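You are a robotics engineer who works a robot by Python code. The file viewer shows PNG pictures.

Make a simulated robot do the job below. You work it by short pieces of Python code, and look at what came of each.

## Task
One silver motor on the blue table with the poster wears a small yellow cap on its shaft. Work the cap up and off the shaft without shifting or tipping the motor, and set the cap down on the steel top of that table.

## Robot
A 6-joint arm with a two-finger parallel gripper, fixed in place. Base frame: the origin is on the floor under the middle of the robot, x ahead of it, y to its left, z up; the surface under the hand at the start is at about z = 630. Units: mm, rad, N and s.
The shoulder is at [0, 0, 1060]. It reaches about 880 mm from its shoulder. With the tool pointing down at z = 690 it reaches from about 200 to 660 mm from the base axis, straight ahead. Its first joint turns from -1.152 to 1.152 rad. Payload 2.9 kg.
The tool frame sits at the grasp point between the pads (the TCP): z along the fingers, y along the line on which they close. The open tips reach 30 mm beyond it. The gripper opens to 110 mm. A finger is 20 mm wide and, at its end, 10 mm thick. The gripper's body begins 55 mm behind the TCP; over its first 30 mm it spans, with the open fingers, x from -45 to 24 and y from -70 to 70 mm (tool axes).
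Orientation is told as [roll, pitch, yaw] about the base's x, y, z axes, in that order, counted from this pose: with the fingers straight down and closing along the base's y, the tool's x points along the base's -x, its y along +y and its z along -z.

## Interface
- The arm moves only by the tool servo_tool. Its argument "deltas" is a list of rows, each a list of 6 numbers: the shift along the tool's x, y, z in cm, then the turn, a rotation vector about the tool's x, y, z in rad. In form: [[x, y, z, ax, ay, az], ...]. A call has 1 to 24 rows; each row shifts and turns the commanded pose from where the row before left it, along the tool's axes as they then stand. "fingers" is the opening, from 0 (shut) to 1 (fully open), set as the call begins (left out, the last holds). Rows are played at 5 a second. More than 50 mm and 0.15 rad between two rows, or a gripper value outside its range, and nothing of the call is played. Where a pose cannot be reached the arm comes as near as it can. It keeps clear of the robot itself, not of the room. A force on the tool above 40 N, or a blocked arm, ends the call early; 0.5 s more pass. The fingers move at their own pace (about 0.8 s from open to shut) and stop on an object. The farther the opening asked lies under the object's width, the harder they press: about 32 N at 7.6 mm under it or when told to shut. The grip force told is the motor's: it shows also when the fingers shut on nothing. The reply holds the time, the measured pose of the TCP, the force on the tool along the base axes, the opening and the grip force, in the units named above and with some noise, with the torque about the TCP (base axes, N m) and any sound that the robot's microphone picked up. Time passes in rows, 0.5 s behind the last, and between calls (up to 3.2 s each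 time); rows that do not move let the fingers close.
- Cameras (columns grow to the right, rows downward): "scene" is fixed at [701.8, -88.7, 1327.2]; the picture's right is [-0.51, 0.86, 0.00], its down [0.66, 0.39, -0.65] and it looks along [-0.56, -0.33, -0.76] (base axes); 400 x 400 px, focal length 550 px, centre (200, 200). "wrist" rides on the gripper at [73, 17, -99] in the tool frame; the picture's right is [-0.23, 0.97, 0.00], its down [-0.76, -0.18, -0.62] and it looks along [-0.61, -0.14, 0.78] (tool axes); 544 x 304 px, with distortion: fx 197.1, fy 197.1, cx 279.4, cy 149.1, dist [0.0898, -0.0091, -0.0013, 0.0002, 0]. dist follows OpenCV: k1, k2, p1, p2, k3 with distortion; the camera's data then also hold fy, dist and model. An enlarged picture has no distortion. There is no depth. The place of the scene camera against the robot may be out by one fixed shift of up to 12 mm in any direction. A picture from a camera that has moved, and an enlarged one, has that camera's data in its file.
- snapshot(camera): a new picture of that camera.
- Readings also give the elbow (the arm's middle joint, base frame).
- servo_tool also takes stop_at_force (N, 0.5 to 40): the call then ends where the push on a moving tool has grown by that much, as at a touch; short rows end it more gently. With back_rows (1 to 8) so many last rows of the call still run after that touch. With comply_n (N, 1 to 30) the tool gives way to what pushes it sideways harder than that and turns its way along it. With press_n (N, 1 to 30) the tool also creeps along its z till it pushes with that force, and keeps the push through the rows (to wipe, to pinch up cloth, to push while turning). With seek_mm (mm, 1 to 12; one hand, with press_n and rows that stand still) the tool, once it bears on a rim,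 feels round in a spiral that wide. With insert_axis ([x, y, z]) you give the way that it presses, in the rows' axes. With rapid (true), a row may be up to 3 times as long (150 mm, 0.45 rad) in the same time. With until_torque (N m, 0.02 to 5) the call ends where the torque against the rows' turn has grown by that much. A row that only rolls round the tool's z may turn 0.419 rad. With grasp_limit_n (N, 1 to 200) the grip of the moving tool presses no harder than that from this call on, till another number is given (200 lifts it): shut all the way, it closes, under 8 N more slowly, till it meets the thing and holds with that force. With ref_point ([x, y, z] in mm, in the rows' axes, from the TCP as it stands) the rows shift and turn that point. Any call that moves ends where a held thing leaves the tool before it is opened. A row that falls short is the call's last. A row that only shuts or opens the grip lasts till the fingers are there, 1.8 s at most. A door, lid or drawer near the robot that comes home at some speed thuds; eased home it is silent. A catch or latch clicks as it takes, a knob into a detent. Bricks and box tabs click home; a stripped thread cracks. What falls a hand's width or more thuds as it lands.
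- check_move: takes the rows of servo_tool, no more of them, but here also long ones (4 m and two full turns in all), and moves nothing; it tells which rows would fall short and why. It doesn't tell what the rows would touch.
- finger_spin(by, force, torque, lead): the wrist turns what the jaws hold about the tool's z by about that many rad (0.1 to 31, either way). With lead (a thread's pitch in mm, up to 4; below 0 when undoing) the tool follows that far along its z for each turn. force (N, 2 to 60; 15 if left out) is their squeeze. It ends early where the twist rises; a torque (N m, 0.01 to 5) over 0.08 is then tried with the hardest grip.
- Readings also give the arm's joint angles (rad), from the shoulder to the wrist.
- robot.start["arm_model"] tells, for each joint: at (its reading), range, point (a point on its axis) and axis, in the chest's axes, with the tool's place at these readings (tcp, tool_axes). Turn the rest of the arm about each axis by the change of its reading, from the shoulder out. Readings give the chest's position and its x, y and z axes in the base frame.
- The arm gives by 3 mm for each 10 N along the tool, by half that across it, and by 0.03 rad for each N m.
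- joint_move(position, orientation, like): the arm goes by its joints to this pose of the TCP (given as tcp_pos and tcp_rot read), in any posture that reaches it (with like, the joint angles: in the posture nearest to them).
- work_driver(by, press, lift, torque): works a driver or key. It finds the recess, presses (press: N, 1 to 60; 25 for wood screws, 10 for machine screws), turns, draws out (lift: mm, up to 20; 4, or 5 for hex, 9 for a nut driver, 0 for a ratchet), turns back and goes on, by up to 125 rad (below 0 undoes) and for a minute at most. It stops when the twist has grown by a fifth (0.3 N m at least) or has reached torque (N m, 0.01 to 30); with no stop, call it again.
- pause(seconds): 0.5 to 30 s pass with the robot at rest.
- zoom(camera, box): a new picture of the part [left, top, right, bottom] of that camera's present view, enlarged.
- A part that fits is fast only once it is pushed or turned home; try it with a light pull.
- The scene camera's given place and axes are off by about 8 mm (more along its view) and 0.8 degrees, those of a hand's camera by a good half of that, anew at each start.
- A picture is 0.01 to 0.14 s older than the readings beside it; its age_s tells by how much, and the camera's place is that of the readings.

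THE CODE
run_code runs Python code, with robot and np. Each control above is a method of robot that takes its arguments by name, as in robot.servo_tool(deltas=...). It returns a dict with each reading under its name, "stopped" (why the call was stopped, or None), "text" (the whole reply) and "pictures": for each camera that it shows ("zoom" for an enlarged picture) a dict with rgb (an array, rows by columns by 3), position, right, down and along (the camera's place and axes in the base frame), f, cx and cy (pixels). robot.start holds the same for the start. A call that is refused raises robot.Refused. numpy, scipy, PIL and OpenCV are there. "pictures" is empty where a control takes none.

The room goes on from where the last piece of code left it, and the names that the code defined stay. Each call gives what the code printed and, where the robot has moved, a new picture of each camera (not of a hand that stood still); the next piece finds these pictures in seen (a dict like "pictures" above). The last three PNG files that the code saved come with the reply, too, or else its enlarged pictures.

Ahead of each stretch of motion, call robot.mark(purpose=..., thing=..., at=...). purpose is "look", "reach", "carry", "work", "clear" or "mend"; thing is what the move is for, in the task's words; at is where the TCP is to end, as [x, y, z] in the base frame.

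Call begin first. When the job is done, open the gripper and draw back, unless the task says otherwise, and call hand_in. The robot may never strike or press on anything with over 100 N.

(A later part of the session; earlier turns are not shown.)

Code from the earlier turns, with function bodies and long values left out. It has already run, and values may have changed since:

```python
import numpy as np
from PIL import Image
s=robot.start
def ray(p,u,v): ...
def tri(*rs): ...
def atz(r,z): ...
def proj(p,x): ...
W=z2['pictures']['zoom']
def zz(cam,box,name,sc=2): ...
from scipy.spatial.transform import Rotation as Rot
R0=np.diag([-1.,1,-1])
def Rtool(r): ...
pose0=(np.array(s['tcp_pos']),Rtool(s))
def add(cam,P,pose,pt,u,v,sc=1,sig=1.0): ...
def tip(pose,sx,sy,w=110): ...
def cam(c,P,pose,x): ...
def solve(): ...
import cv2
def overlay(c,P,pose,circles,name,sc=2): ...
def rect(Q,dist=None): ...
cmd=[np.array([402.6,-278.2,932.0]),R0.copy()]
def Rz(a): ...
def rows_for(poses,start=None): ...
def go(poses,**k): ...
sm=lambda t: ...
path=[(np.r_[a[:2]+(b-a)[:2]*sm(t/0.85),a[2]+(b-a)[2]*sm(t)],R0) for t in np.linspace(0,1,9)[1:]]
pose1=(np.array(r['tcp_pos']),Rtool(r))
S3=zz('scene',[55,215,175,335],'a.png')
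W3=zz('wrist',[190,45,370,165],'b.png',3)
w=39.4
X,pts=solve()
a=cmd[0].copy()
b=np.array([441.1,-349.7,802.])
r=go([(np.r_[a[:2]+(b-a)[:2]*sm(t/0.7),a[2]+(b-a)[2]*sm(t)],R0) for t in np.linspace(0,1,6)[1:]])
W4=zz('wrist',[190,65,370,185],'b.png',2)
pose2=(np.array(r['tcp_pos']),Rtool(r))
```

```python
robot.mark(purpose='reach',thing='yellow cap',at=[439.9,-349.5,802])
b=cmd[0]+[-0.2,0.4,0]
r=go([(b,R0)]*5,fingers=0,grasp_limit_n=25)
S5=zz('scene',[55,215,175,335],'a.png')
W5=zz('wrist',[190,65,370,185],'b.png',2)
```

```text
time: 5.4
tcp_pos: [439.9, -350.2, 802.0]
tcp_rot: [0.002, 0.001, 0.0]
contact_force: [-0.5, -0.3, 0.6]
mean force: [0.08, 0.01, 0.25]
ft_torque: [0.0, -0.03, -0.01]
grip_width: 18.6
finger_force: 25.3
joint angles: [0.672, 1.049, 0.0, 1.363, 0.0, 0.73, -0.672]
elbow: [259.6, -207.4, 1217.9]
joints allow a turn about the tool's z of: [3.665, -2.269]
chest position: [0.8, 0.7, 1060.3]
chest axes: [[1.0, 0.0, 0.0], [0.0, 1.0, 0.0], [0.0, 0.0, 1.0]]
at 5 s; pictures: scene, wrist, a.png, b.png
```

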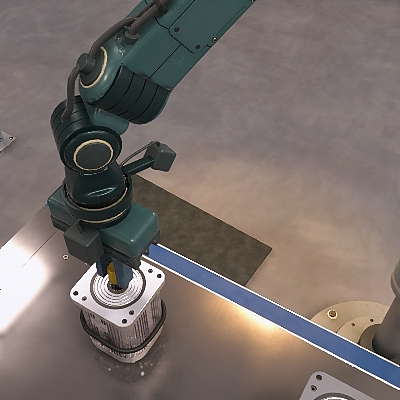

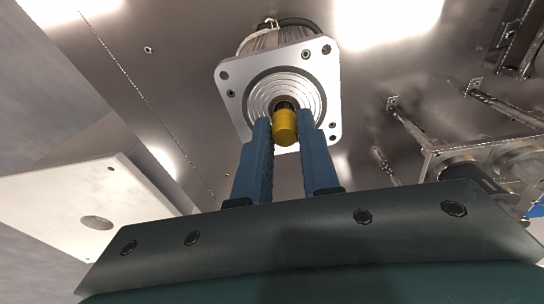

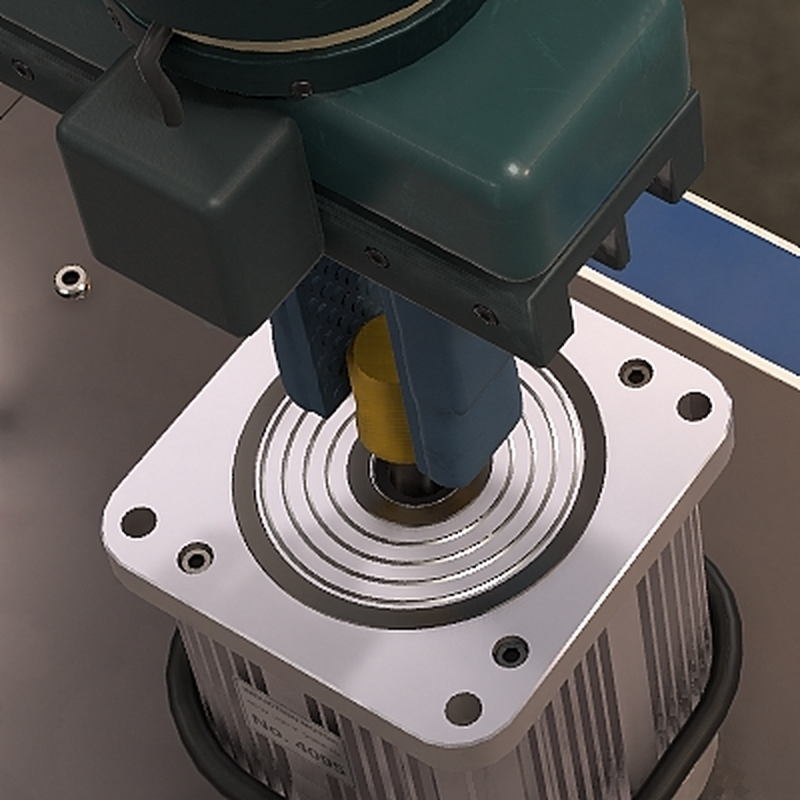

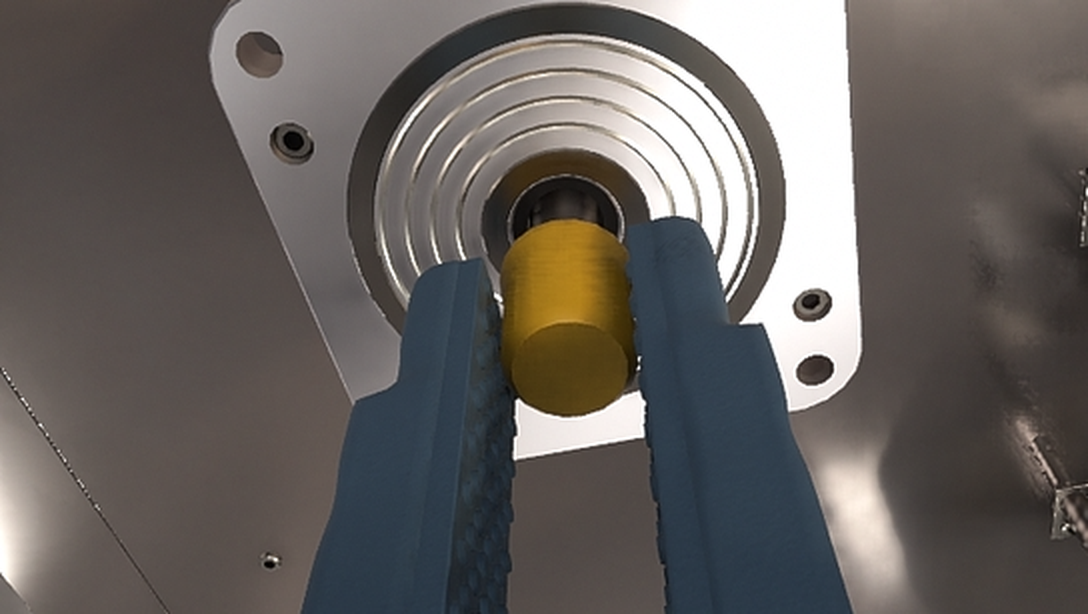

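```python
robot.mark(purpose='work',thing='yellow cap',at=[439.9,-350,835])
a=cmd[0].copy();base=a.copy()
r=go([(a+[0,0,1.0*i],Rz(0.035*i)) for i in range(1,8)],stop_at_force=12)
S6=zz('scene',[55,215,175,335],'a.png')
W6=zz('wrist',[190,65,370,185],'b.png',2)
```

```text
time: 7.3
tcp_pos: [440.1, -349.9, 809.7]
tcp_rot: [0.002, 0.0, 0.248]
contact_force: [-0.6, 0.3, 0.0]
ft_torque: [0.0, -0.01, -0.03]
grip_width: 18.6
finger_force: 25.5
joint angles: [0.672, 1.035, 0.0, 1.368, -0.002, 0.738, -0.918]
elbow: [257.7, -206.7, 1220.6]
joints allow a turn about the tool's z of: [3.84, -2.094]
chest position: [0.8, 0.7, 1060.3]
chest axes: [[1.0, 0.0, 0.0], [0.0, 1.0, 0.0], [0.0, 0.0, 1.0]]
heard: pop
at 7 s; pictures: scene, wrist, a.png, b.png
```

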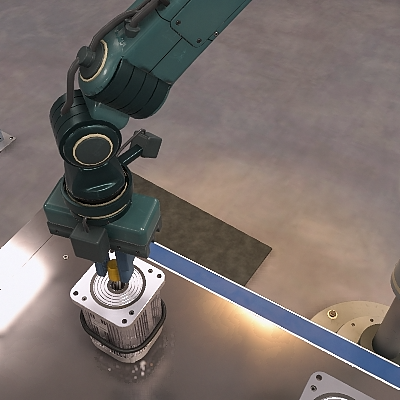

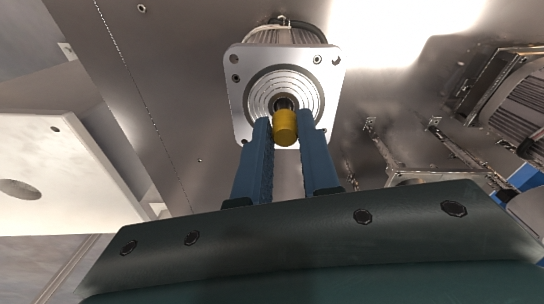

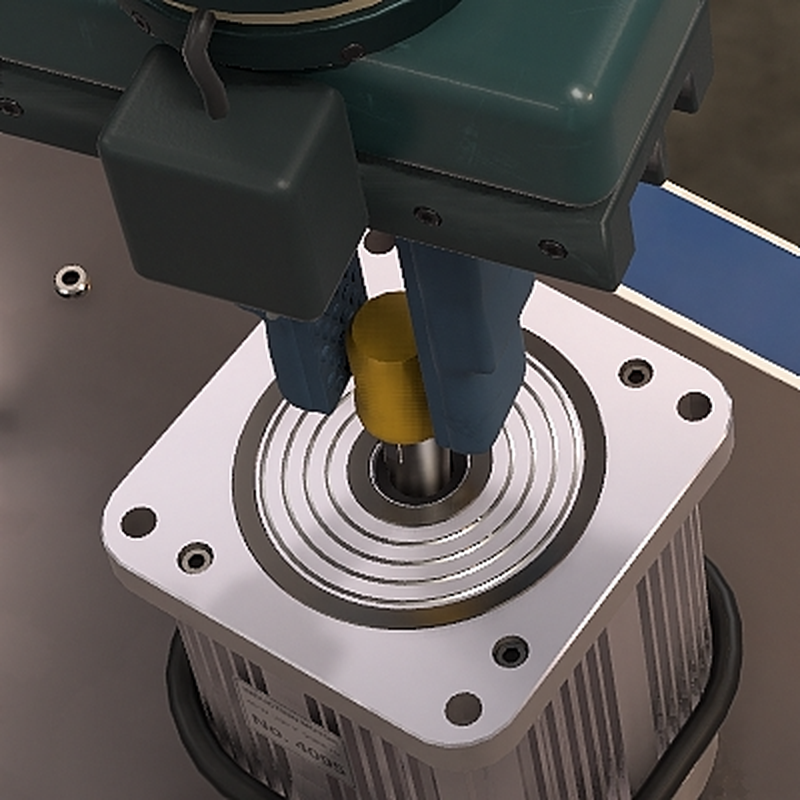

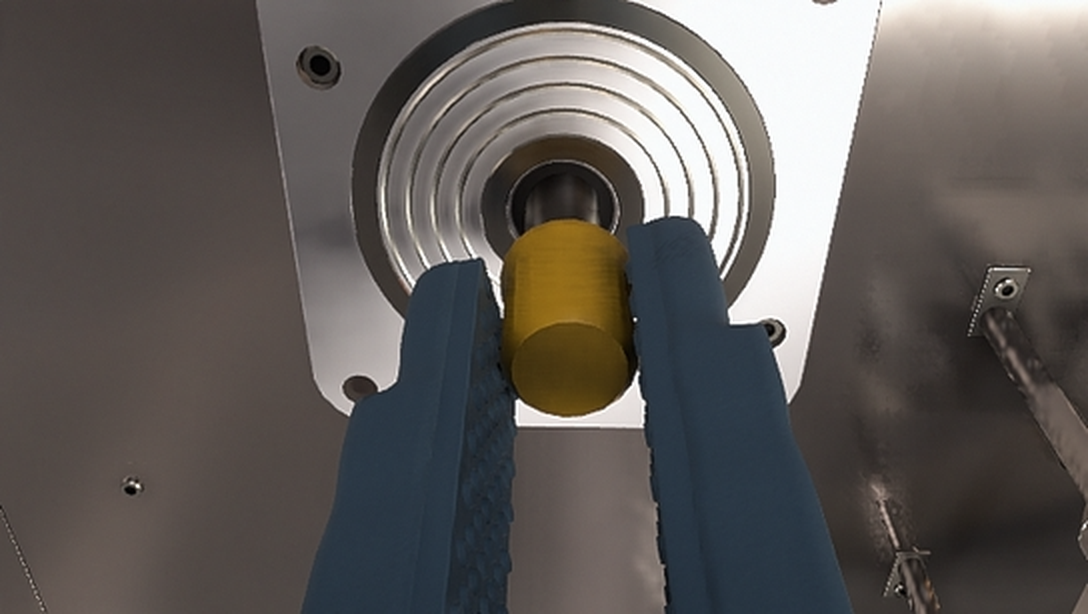

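```python
robot.mark(purpose='work',thing='yellow cap',at=[439.9,-350,838])
a=cmd[0].copy()
r=go([(a+[0,0,29*t],Rz(0.245*(1-t))) for t in np.linspace(0,1,8)[1:]],stop_at_force=10)
pose3=(np.array(r['tcp_pos']),Rtool(r))
S7=zz('scene',[55,215,175,335],'a.png')
W7=zz('wrist',[190,65,370,185],'b.png',2)
```

```text
time: 9.1
tcp_pos: [439.1, -348.0, 839.0]
tcp_rot: [-0.001, -0.002, -0.004]
contact_force: [-0.1, 0.3, 0.5]
ft_torque: [0.01, -0.02, -0.02]
grip_width: 18.6
finger_force: 25.3
joint angles: [0.67, 0.977, 0.0, 1.386, -0.002, 0.777, -0.667]
elbow: [249.9, -199.3, 1240.3]
joints allow a turn about the tool's z of: [3.665, -2.269]
chest position: [0.8, 0.7, 1060.3]
chest axes: [[1.0, 0.0, 0.0], [0.0, 1.0, 0.0], [0.0, 0.0, 1.0]]
at 9 s; pictures: scene, wrist, a.png, b.png
```

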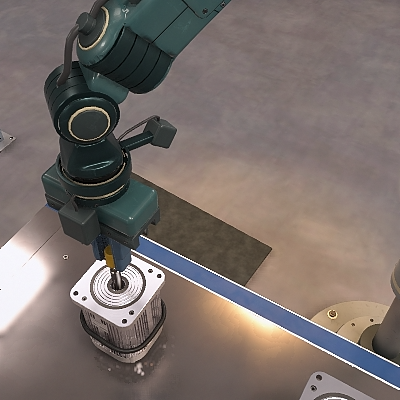

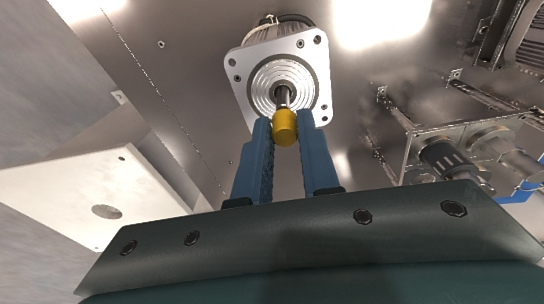

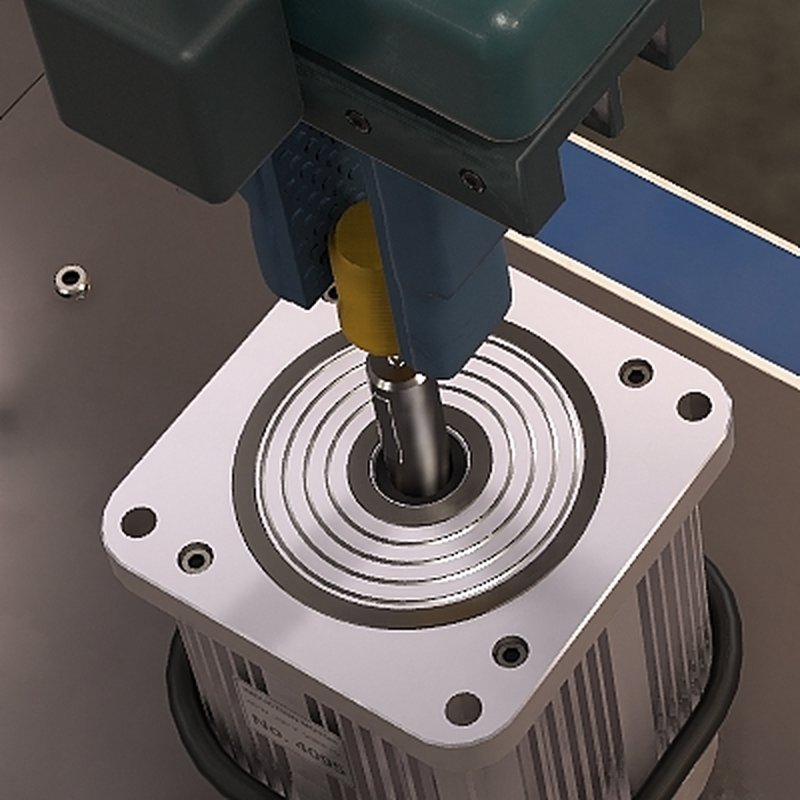

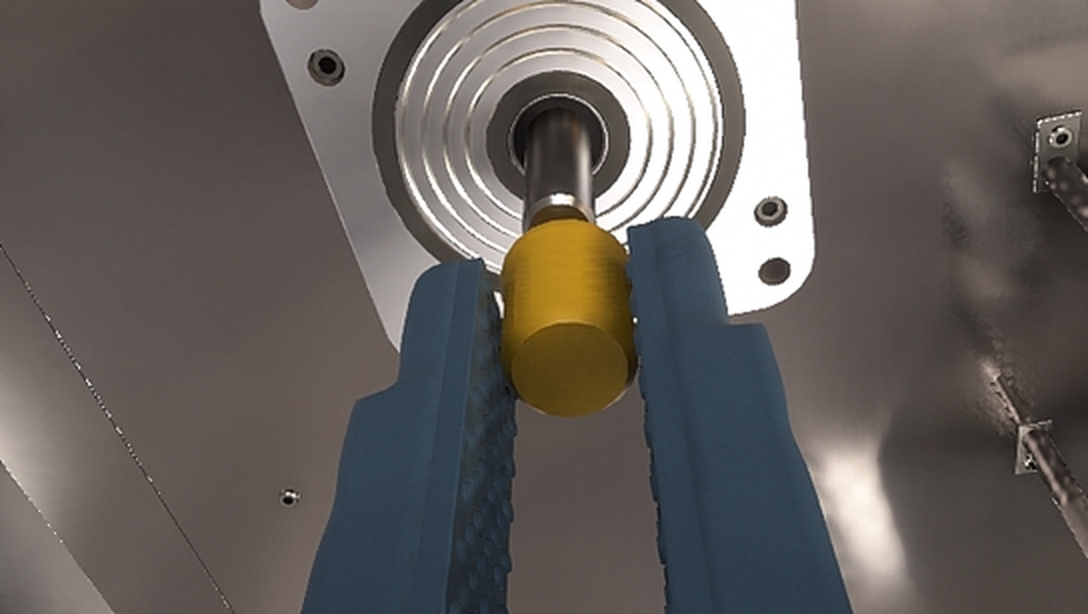

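```python
def wray(P,pose,u,v):
    Q=cam('w',P,pose,X);K=np.array([[P['f'],0,P['cx']],[0,P['f'],P['cy']],[0,0,1]])
    uv=cv2.undistortPoints(np.array([[[u,v]]],float),K,P['dist'],P=K)[0,0];return ray(Q,*uv)
Qs=cam('s',s['pictures']['scene'],pose0,X);P0=s['pictures']['wrist'];P3=seen['wrist']
for uv in[(442,113),(422,51)]: print(uv,tri(ray(Qs,320,377),wray(P0,pose0,*uv)),atz(wray(P0,pose0,*uv),790))
print('foot',tri(wray(P0,pose0,326,91),wray(P3,pose3,382,88)))
print('plate',tri(wray(P0,pose0,335,125),wray(P3,pose3,412,131)))
print('nut',tri(wray(P0,pose0,163.5,64),wray(P3,pose3,161,44),ray(Qs,65.5,257)))
Image.fromarray(rect(cam('w',P3,pose3,X),P3['dist'])).save('b.png')
Image.fromarray(P0['rgb']).resize((1632,912),Image.LANCZOS).save('a.png')
```

```text
(442, 113) (array([ 466.64, -105.13,  828.1 ]), [np.float64(16.61882312047675), np.float64(16.618823120476787)]) [500.07 -94.19 790.  ]
(422, 51) (array([ 426.67, -100.68,  749.87]), [np.float64(10.407562736317185), np.float64(10.407562736317146)]) [ 416.41 -132.8   790.  ]
foot (array([ 513.72, -210.6 ,  627.67]), [np.float64(5.188395969452982), np.float64(5.188395969452714)])
plate (array([ 529.9 , -213.67,  727.84]), [np.float64(1.7018285920670646), np.float64(1.701828592067293)])
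nut (array([ 389.14, -502.24,  631.65]), [np.float64(1.0512976691022842), np.float64(1.1306034864338572), np.float64(0.11085871805266134)])
at 9 s; pictures: b.png, a.png
```

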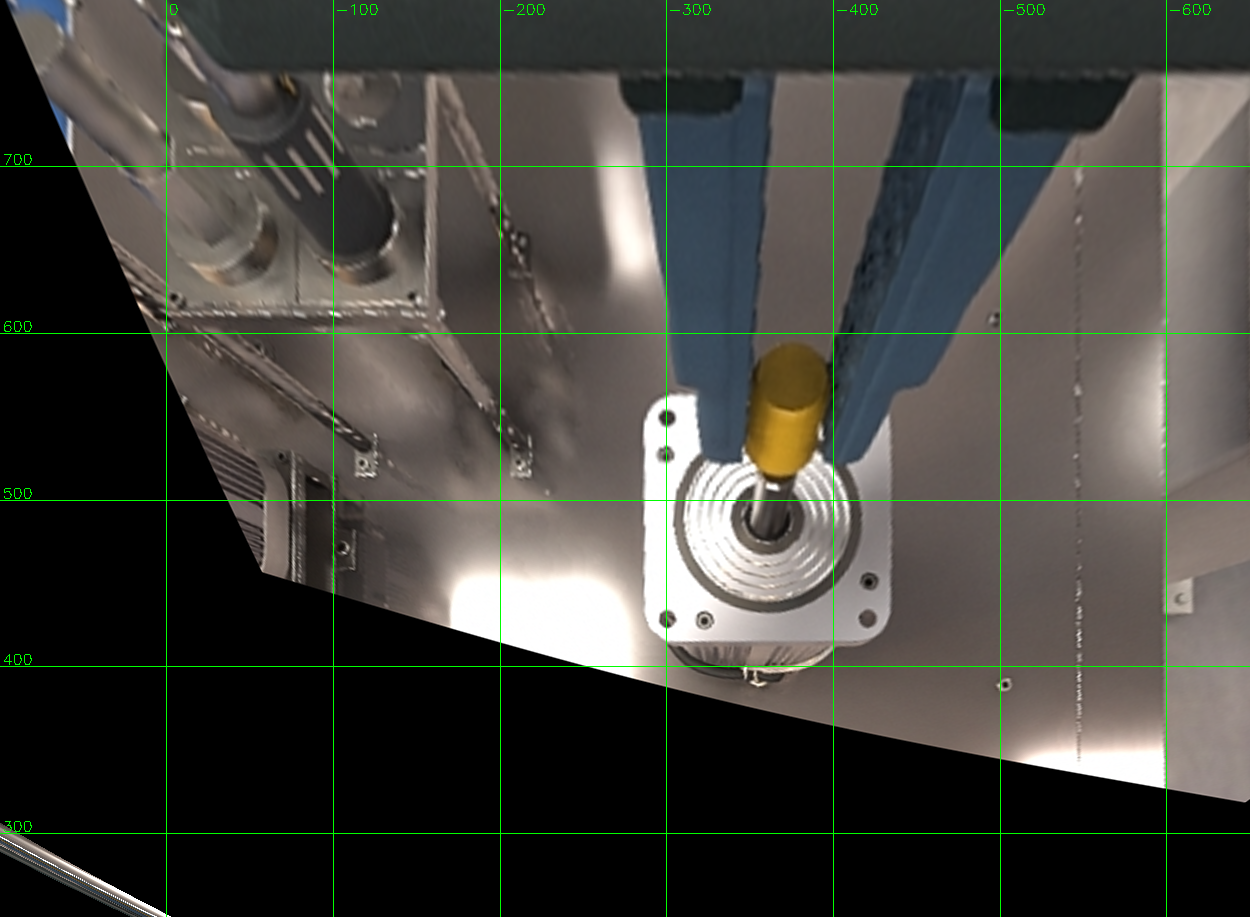

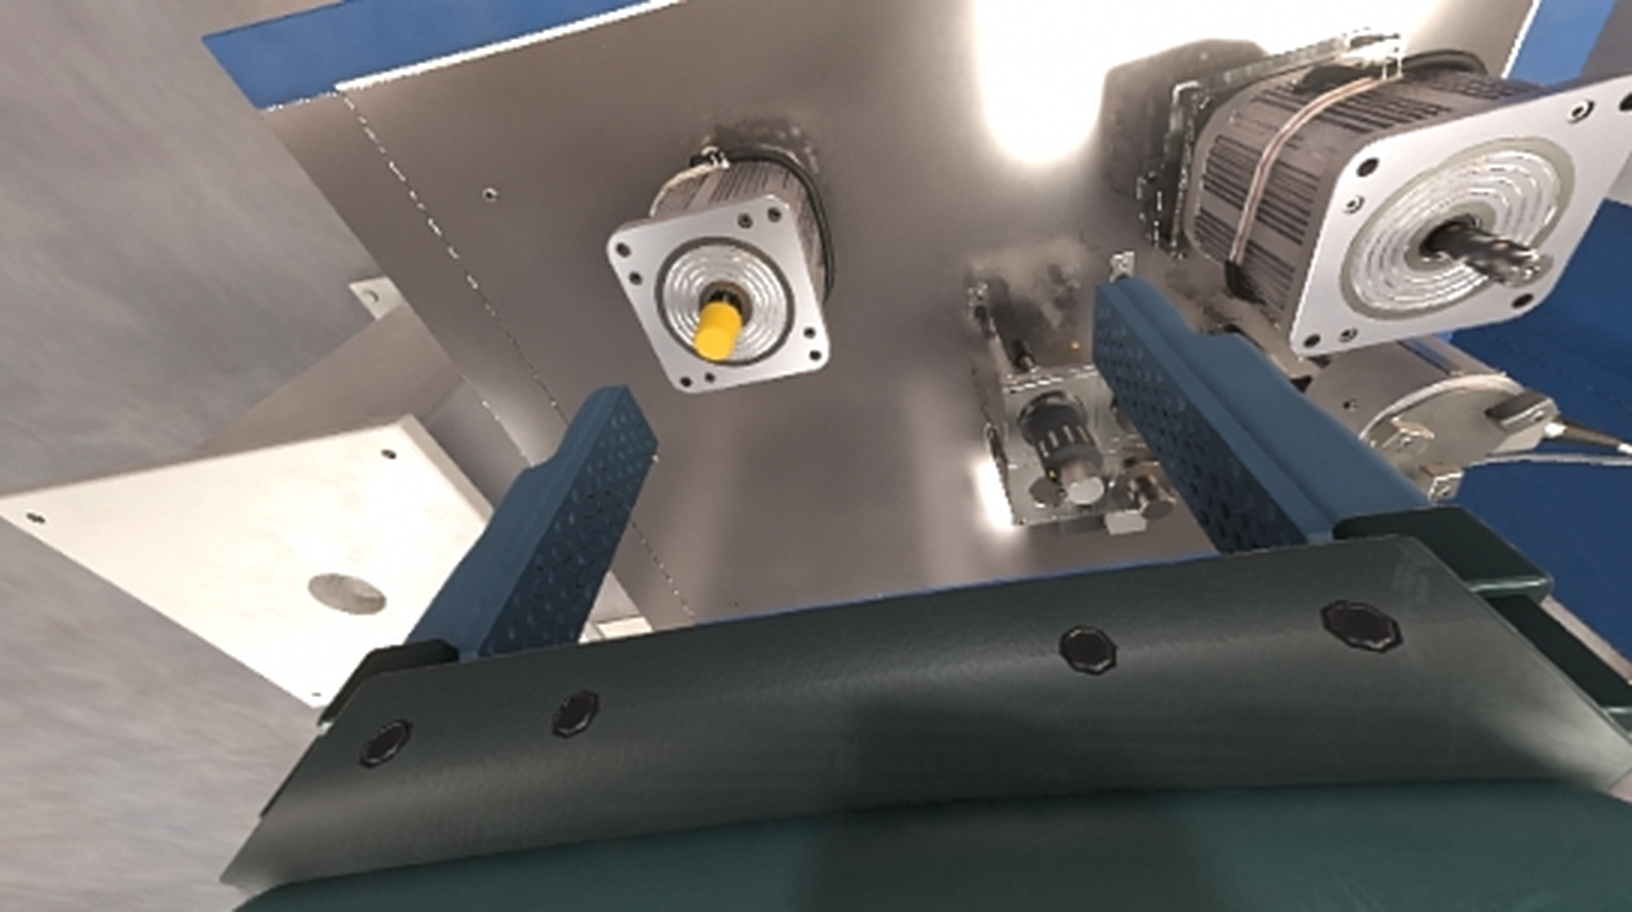

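```python
h=tri(ray(Qs,320,377),wray(P0,pose0,456,56));print('motor 2 hole',h)
assert h[0][1]>-105 and h[1][0]<4
a=cmd[0].copy();b=np.array([391.,-201.,676.])
path=[(np.r_[a[:2]+(b-a)[:2]*sm(t/0.6),a[2]+(b-a)[2]*sm((t-0.27)/0.73)],R0) for t in np.linspace(0,1,15)[1:]]
print(np.array([p for p,_ in path]))
ck=robot.check_move(deltas=rows_for(path+[(b-[0,0,20],R0)]))['text'];print(ck);assert 'every row' in ck
robot.mark(purpose='carry',thing='yellow cap',at=[390,-201,663])
r=go(path)
if not r['stopped']:
    r=go([(b-[0,0,1.3*i],R0) for i in range(1,17)],stop_at_force=2.5)
    print(r['stopped'])
S8=zz('scene',[180,270,300,390],'a.png')
W8=zz('wrist',[190,65,370,185],'b.png',2)
```

```text
motor 2 hole (array([434.57, -92.27, 780.81]), [np.float64(0.395670932591729), np.float64(0.39567093259179387)])
[[ 438.95 -343.5   838.  ]
 [ 433.76 -328.08  838.  ]
 [ 426.35 -306.06  838.  ]
 [ 417.73 -280.44  837.78]
 [ 408.91 -254.22  831.63]
 [ 400.89 -230.4   818.39]
 [ 394.7  -211.99  799.89]
 [ 391.33 -201.98  777.95]
 [ 391.   -201.    754.38]
 [ 391.   -201.    731.02]
 [ 391.   -201.    709.68]
 [ 391.   -201.    692.18]
 [ 391.   -201.    680.35]
 [ 391.   -201.    676.  ]]
every row is in reach
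time: 12.3
tcp_pos: [388.9, -201.3, 676.3]
tcp_rot: [-0.001, -0.002, -0.004]
contact_force: [-0.3, 0.3, -0.4]
ft_torque: [0.0, 0.03, 0.0]
grip_width: 18.6
finger_force: 25.5
joint angles: [0.476, 1.164, 0.0, 1.78, 0.0, 0.195, -0.475]
elbow: [309.1, -159.7, 1179.6]
joints allow a turn about the tool's z of: [3.491, -2.443]
chest position: [0.8, 0.7, 1060.3]
chest axes: [[1.0, 0.0, 0.0], [0.0, 1.0, 0.0], [0.0, 0.0, 1.0]]
time: 15.1
tcp_pos: [390.5, -201.7, 663.9]
tcp_rot: [-0.001, -0.002, -0.004]
contact_force: [0.0, 0.5, 0.5]
ft_torque: [-0.02, -0.02, -0.01]
grip_width: 18.6
finger_force: 25.5
joint angles: [0.476, 1.196, 0.0, 1.761, 0.0, 0.183, -0.475]
elbow: [313.0, -161.8, 1169.4]
joints allow a turn about the tool's z of: [3.491, -2.443]
chest position: [0.8, 0.7, 1060.3]
chest axes: [[1.0, 0.0, 0.0], [0.0, 1.0, 0.0], [0.0, 0.0, 1.0]]
stopped in row 12: the force on the tool changed by as much as was asked; the commanded pose now lies on the row's line, as far along as the tool got
stopped in row 12: the force on the tool changed by as much as was asked; the commanded pose now lies on the row's line, as far along as the tool got
at 15 s; pictures: scene, wrist, a.png, b.png
```

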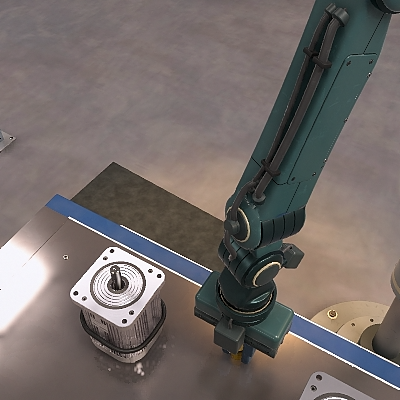

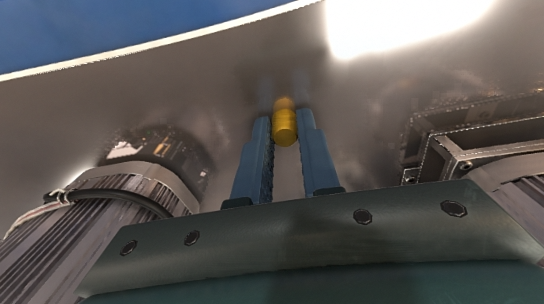

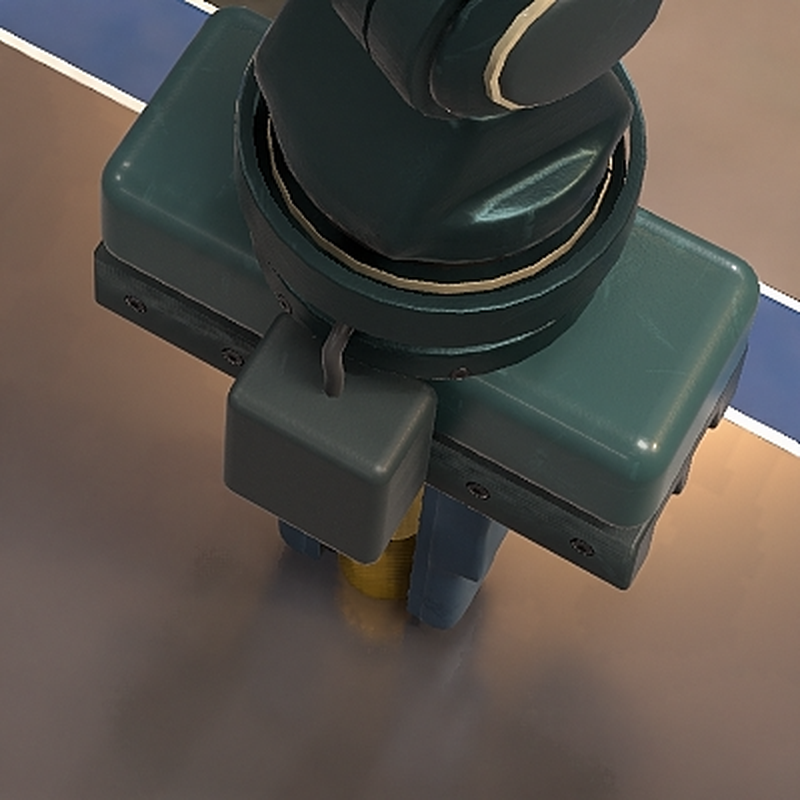

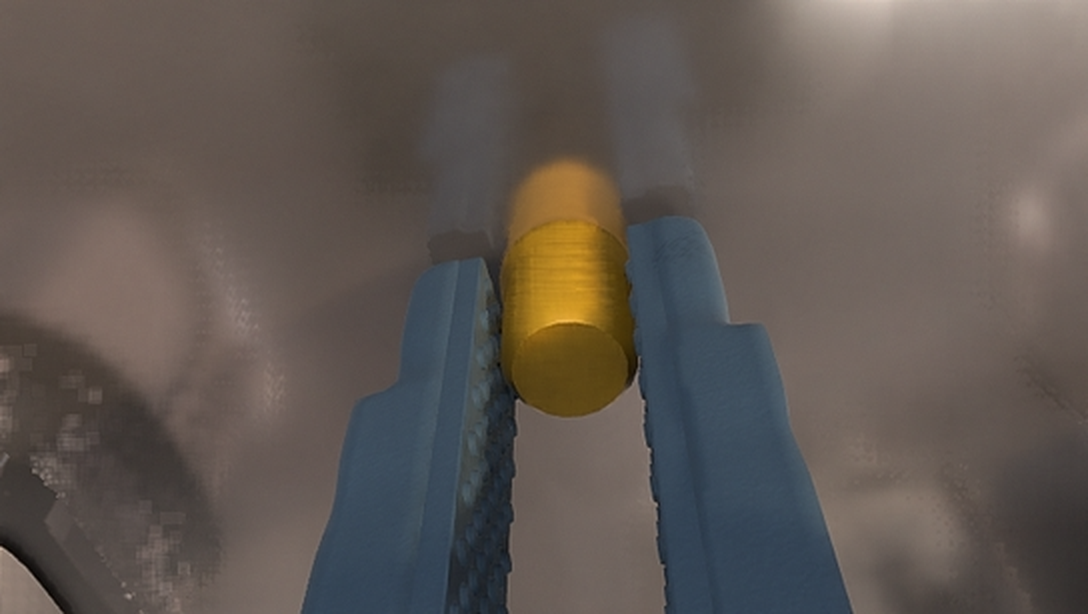

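```python
a=cmd[0].copy();Rc=cmd[1].copy()
robot.mark(purpose='clear',thing='yellow cap',at=[390,-202,850])
r=go([(a,Rc)]*3+[(a+[0,0,186*sm(t)],Rc) for t in np.linspace(0,1,9)[1:]],fingers=0.7)
S9=zz('scene',[55,215,175,335],'a.png')
S10=zz('scene',[180,280,300,400],'b.png')
pose4=(np.array(r['tcp_pos']),Rtool(r))
W9=zz('wrist',[220,20,340,100],'c.png',2)
```

```text
time: 18.8
tcp_pos: [391.3, -201.8, 851.0]
tcp_rot: [-0.001, -0.002, -0.004]
contact_force: [-0.5, -0.2, 0.9]
ft_torque: [0.01, 0.0, 0.02]
grip_width: 77.8
finger_force: 0.0
joint angles: [0.478, 0.73, 0.0, 1.923, 0.0, 0.485, -0.475]
elbow: [239.3, -123.1, 1312.8]
joints allow a turn about the tool's z of: [3.491, -2.443]
chest position: [0.8, 0.7, 1060.3]
chest axes: [[1.0, 0.0, 0.0], [0.0, 1.0, 0.0], [0.0, 0.0, 1.0]]
at 19 s; pictures: scene, wrist, a.png, b.png, c.png
```

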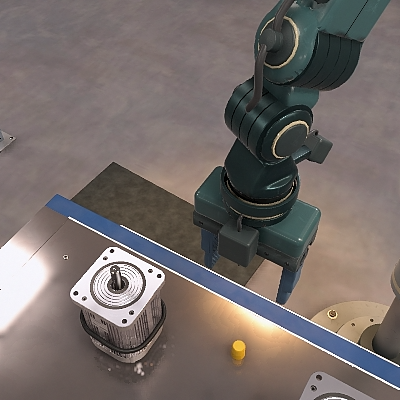

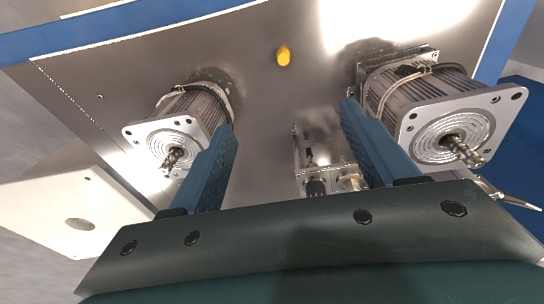

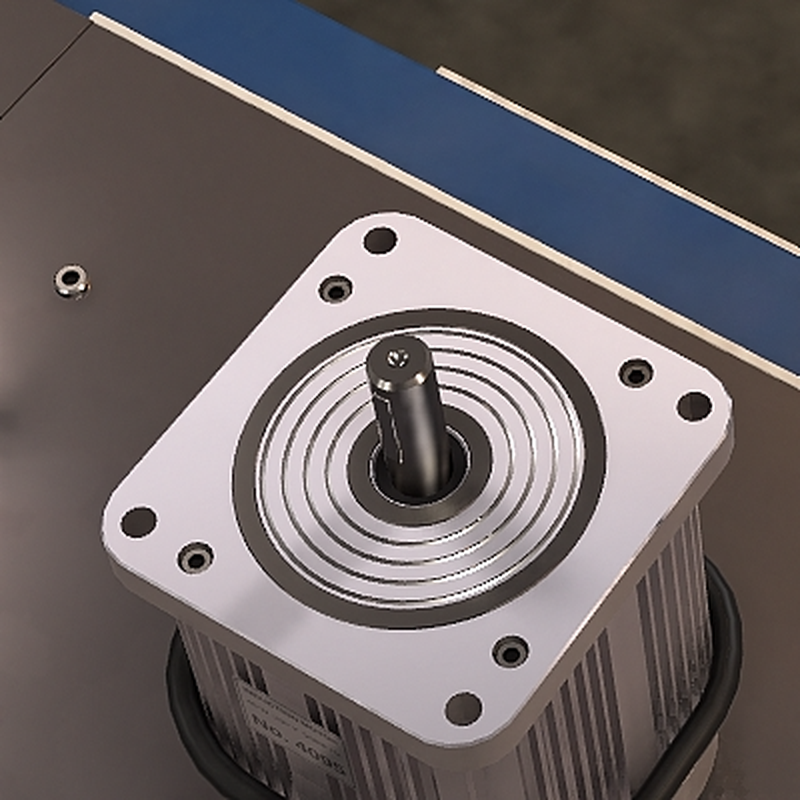

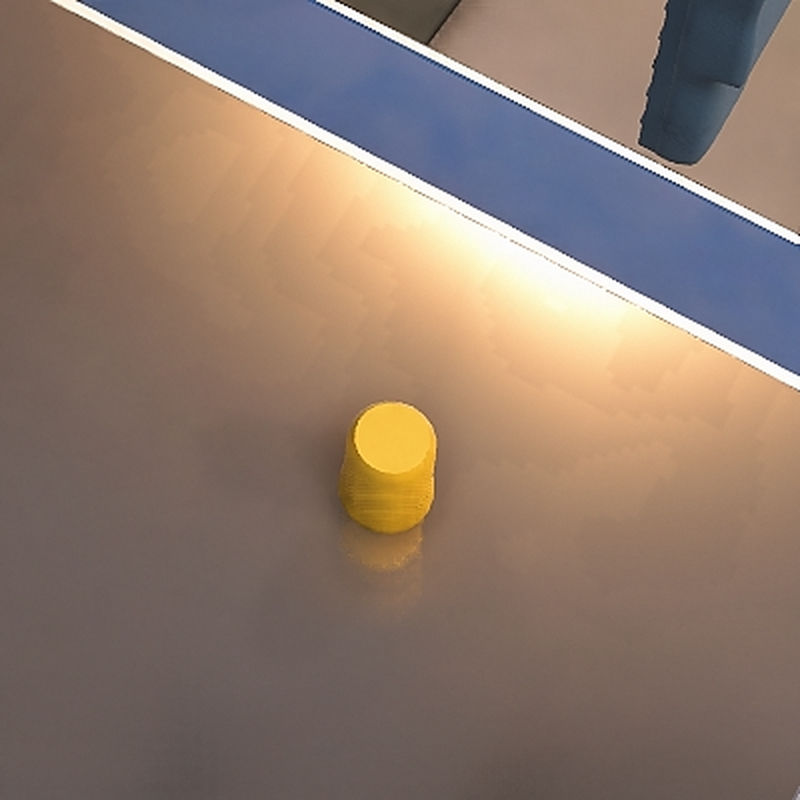

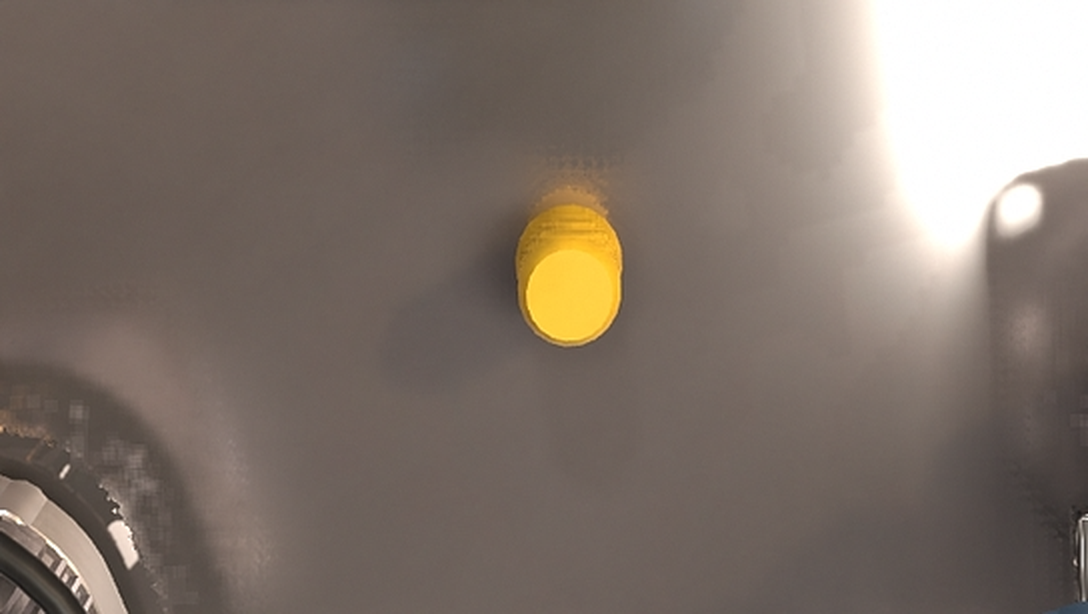

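Request:
hand_in()

```text
Handed in.
```

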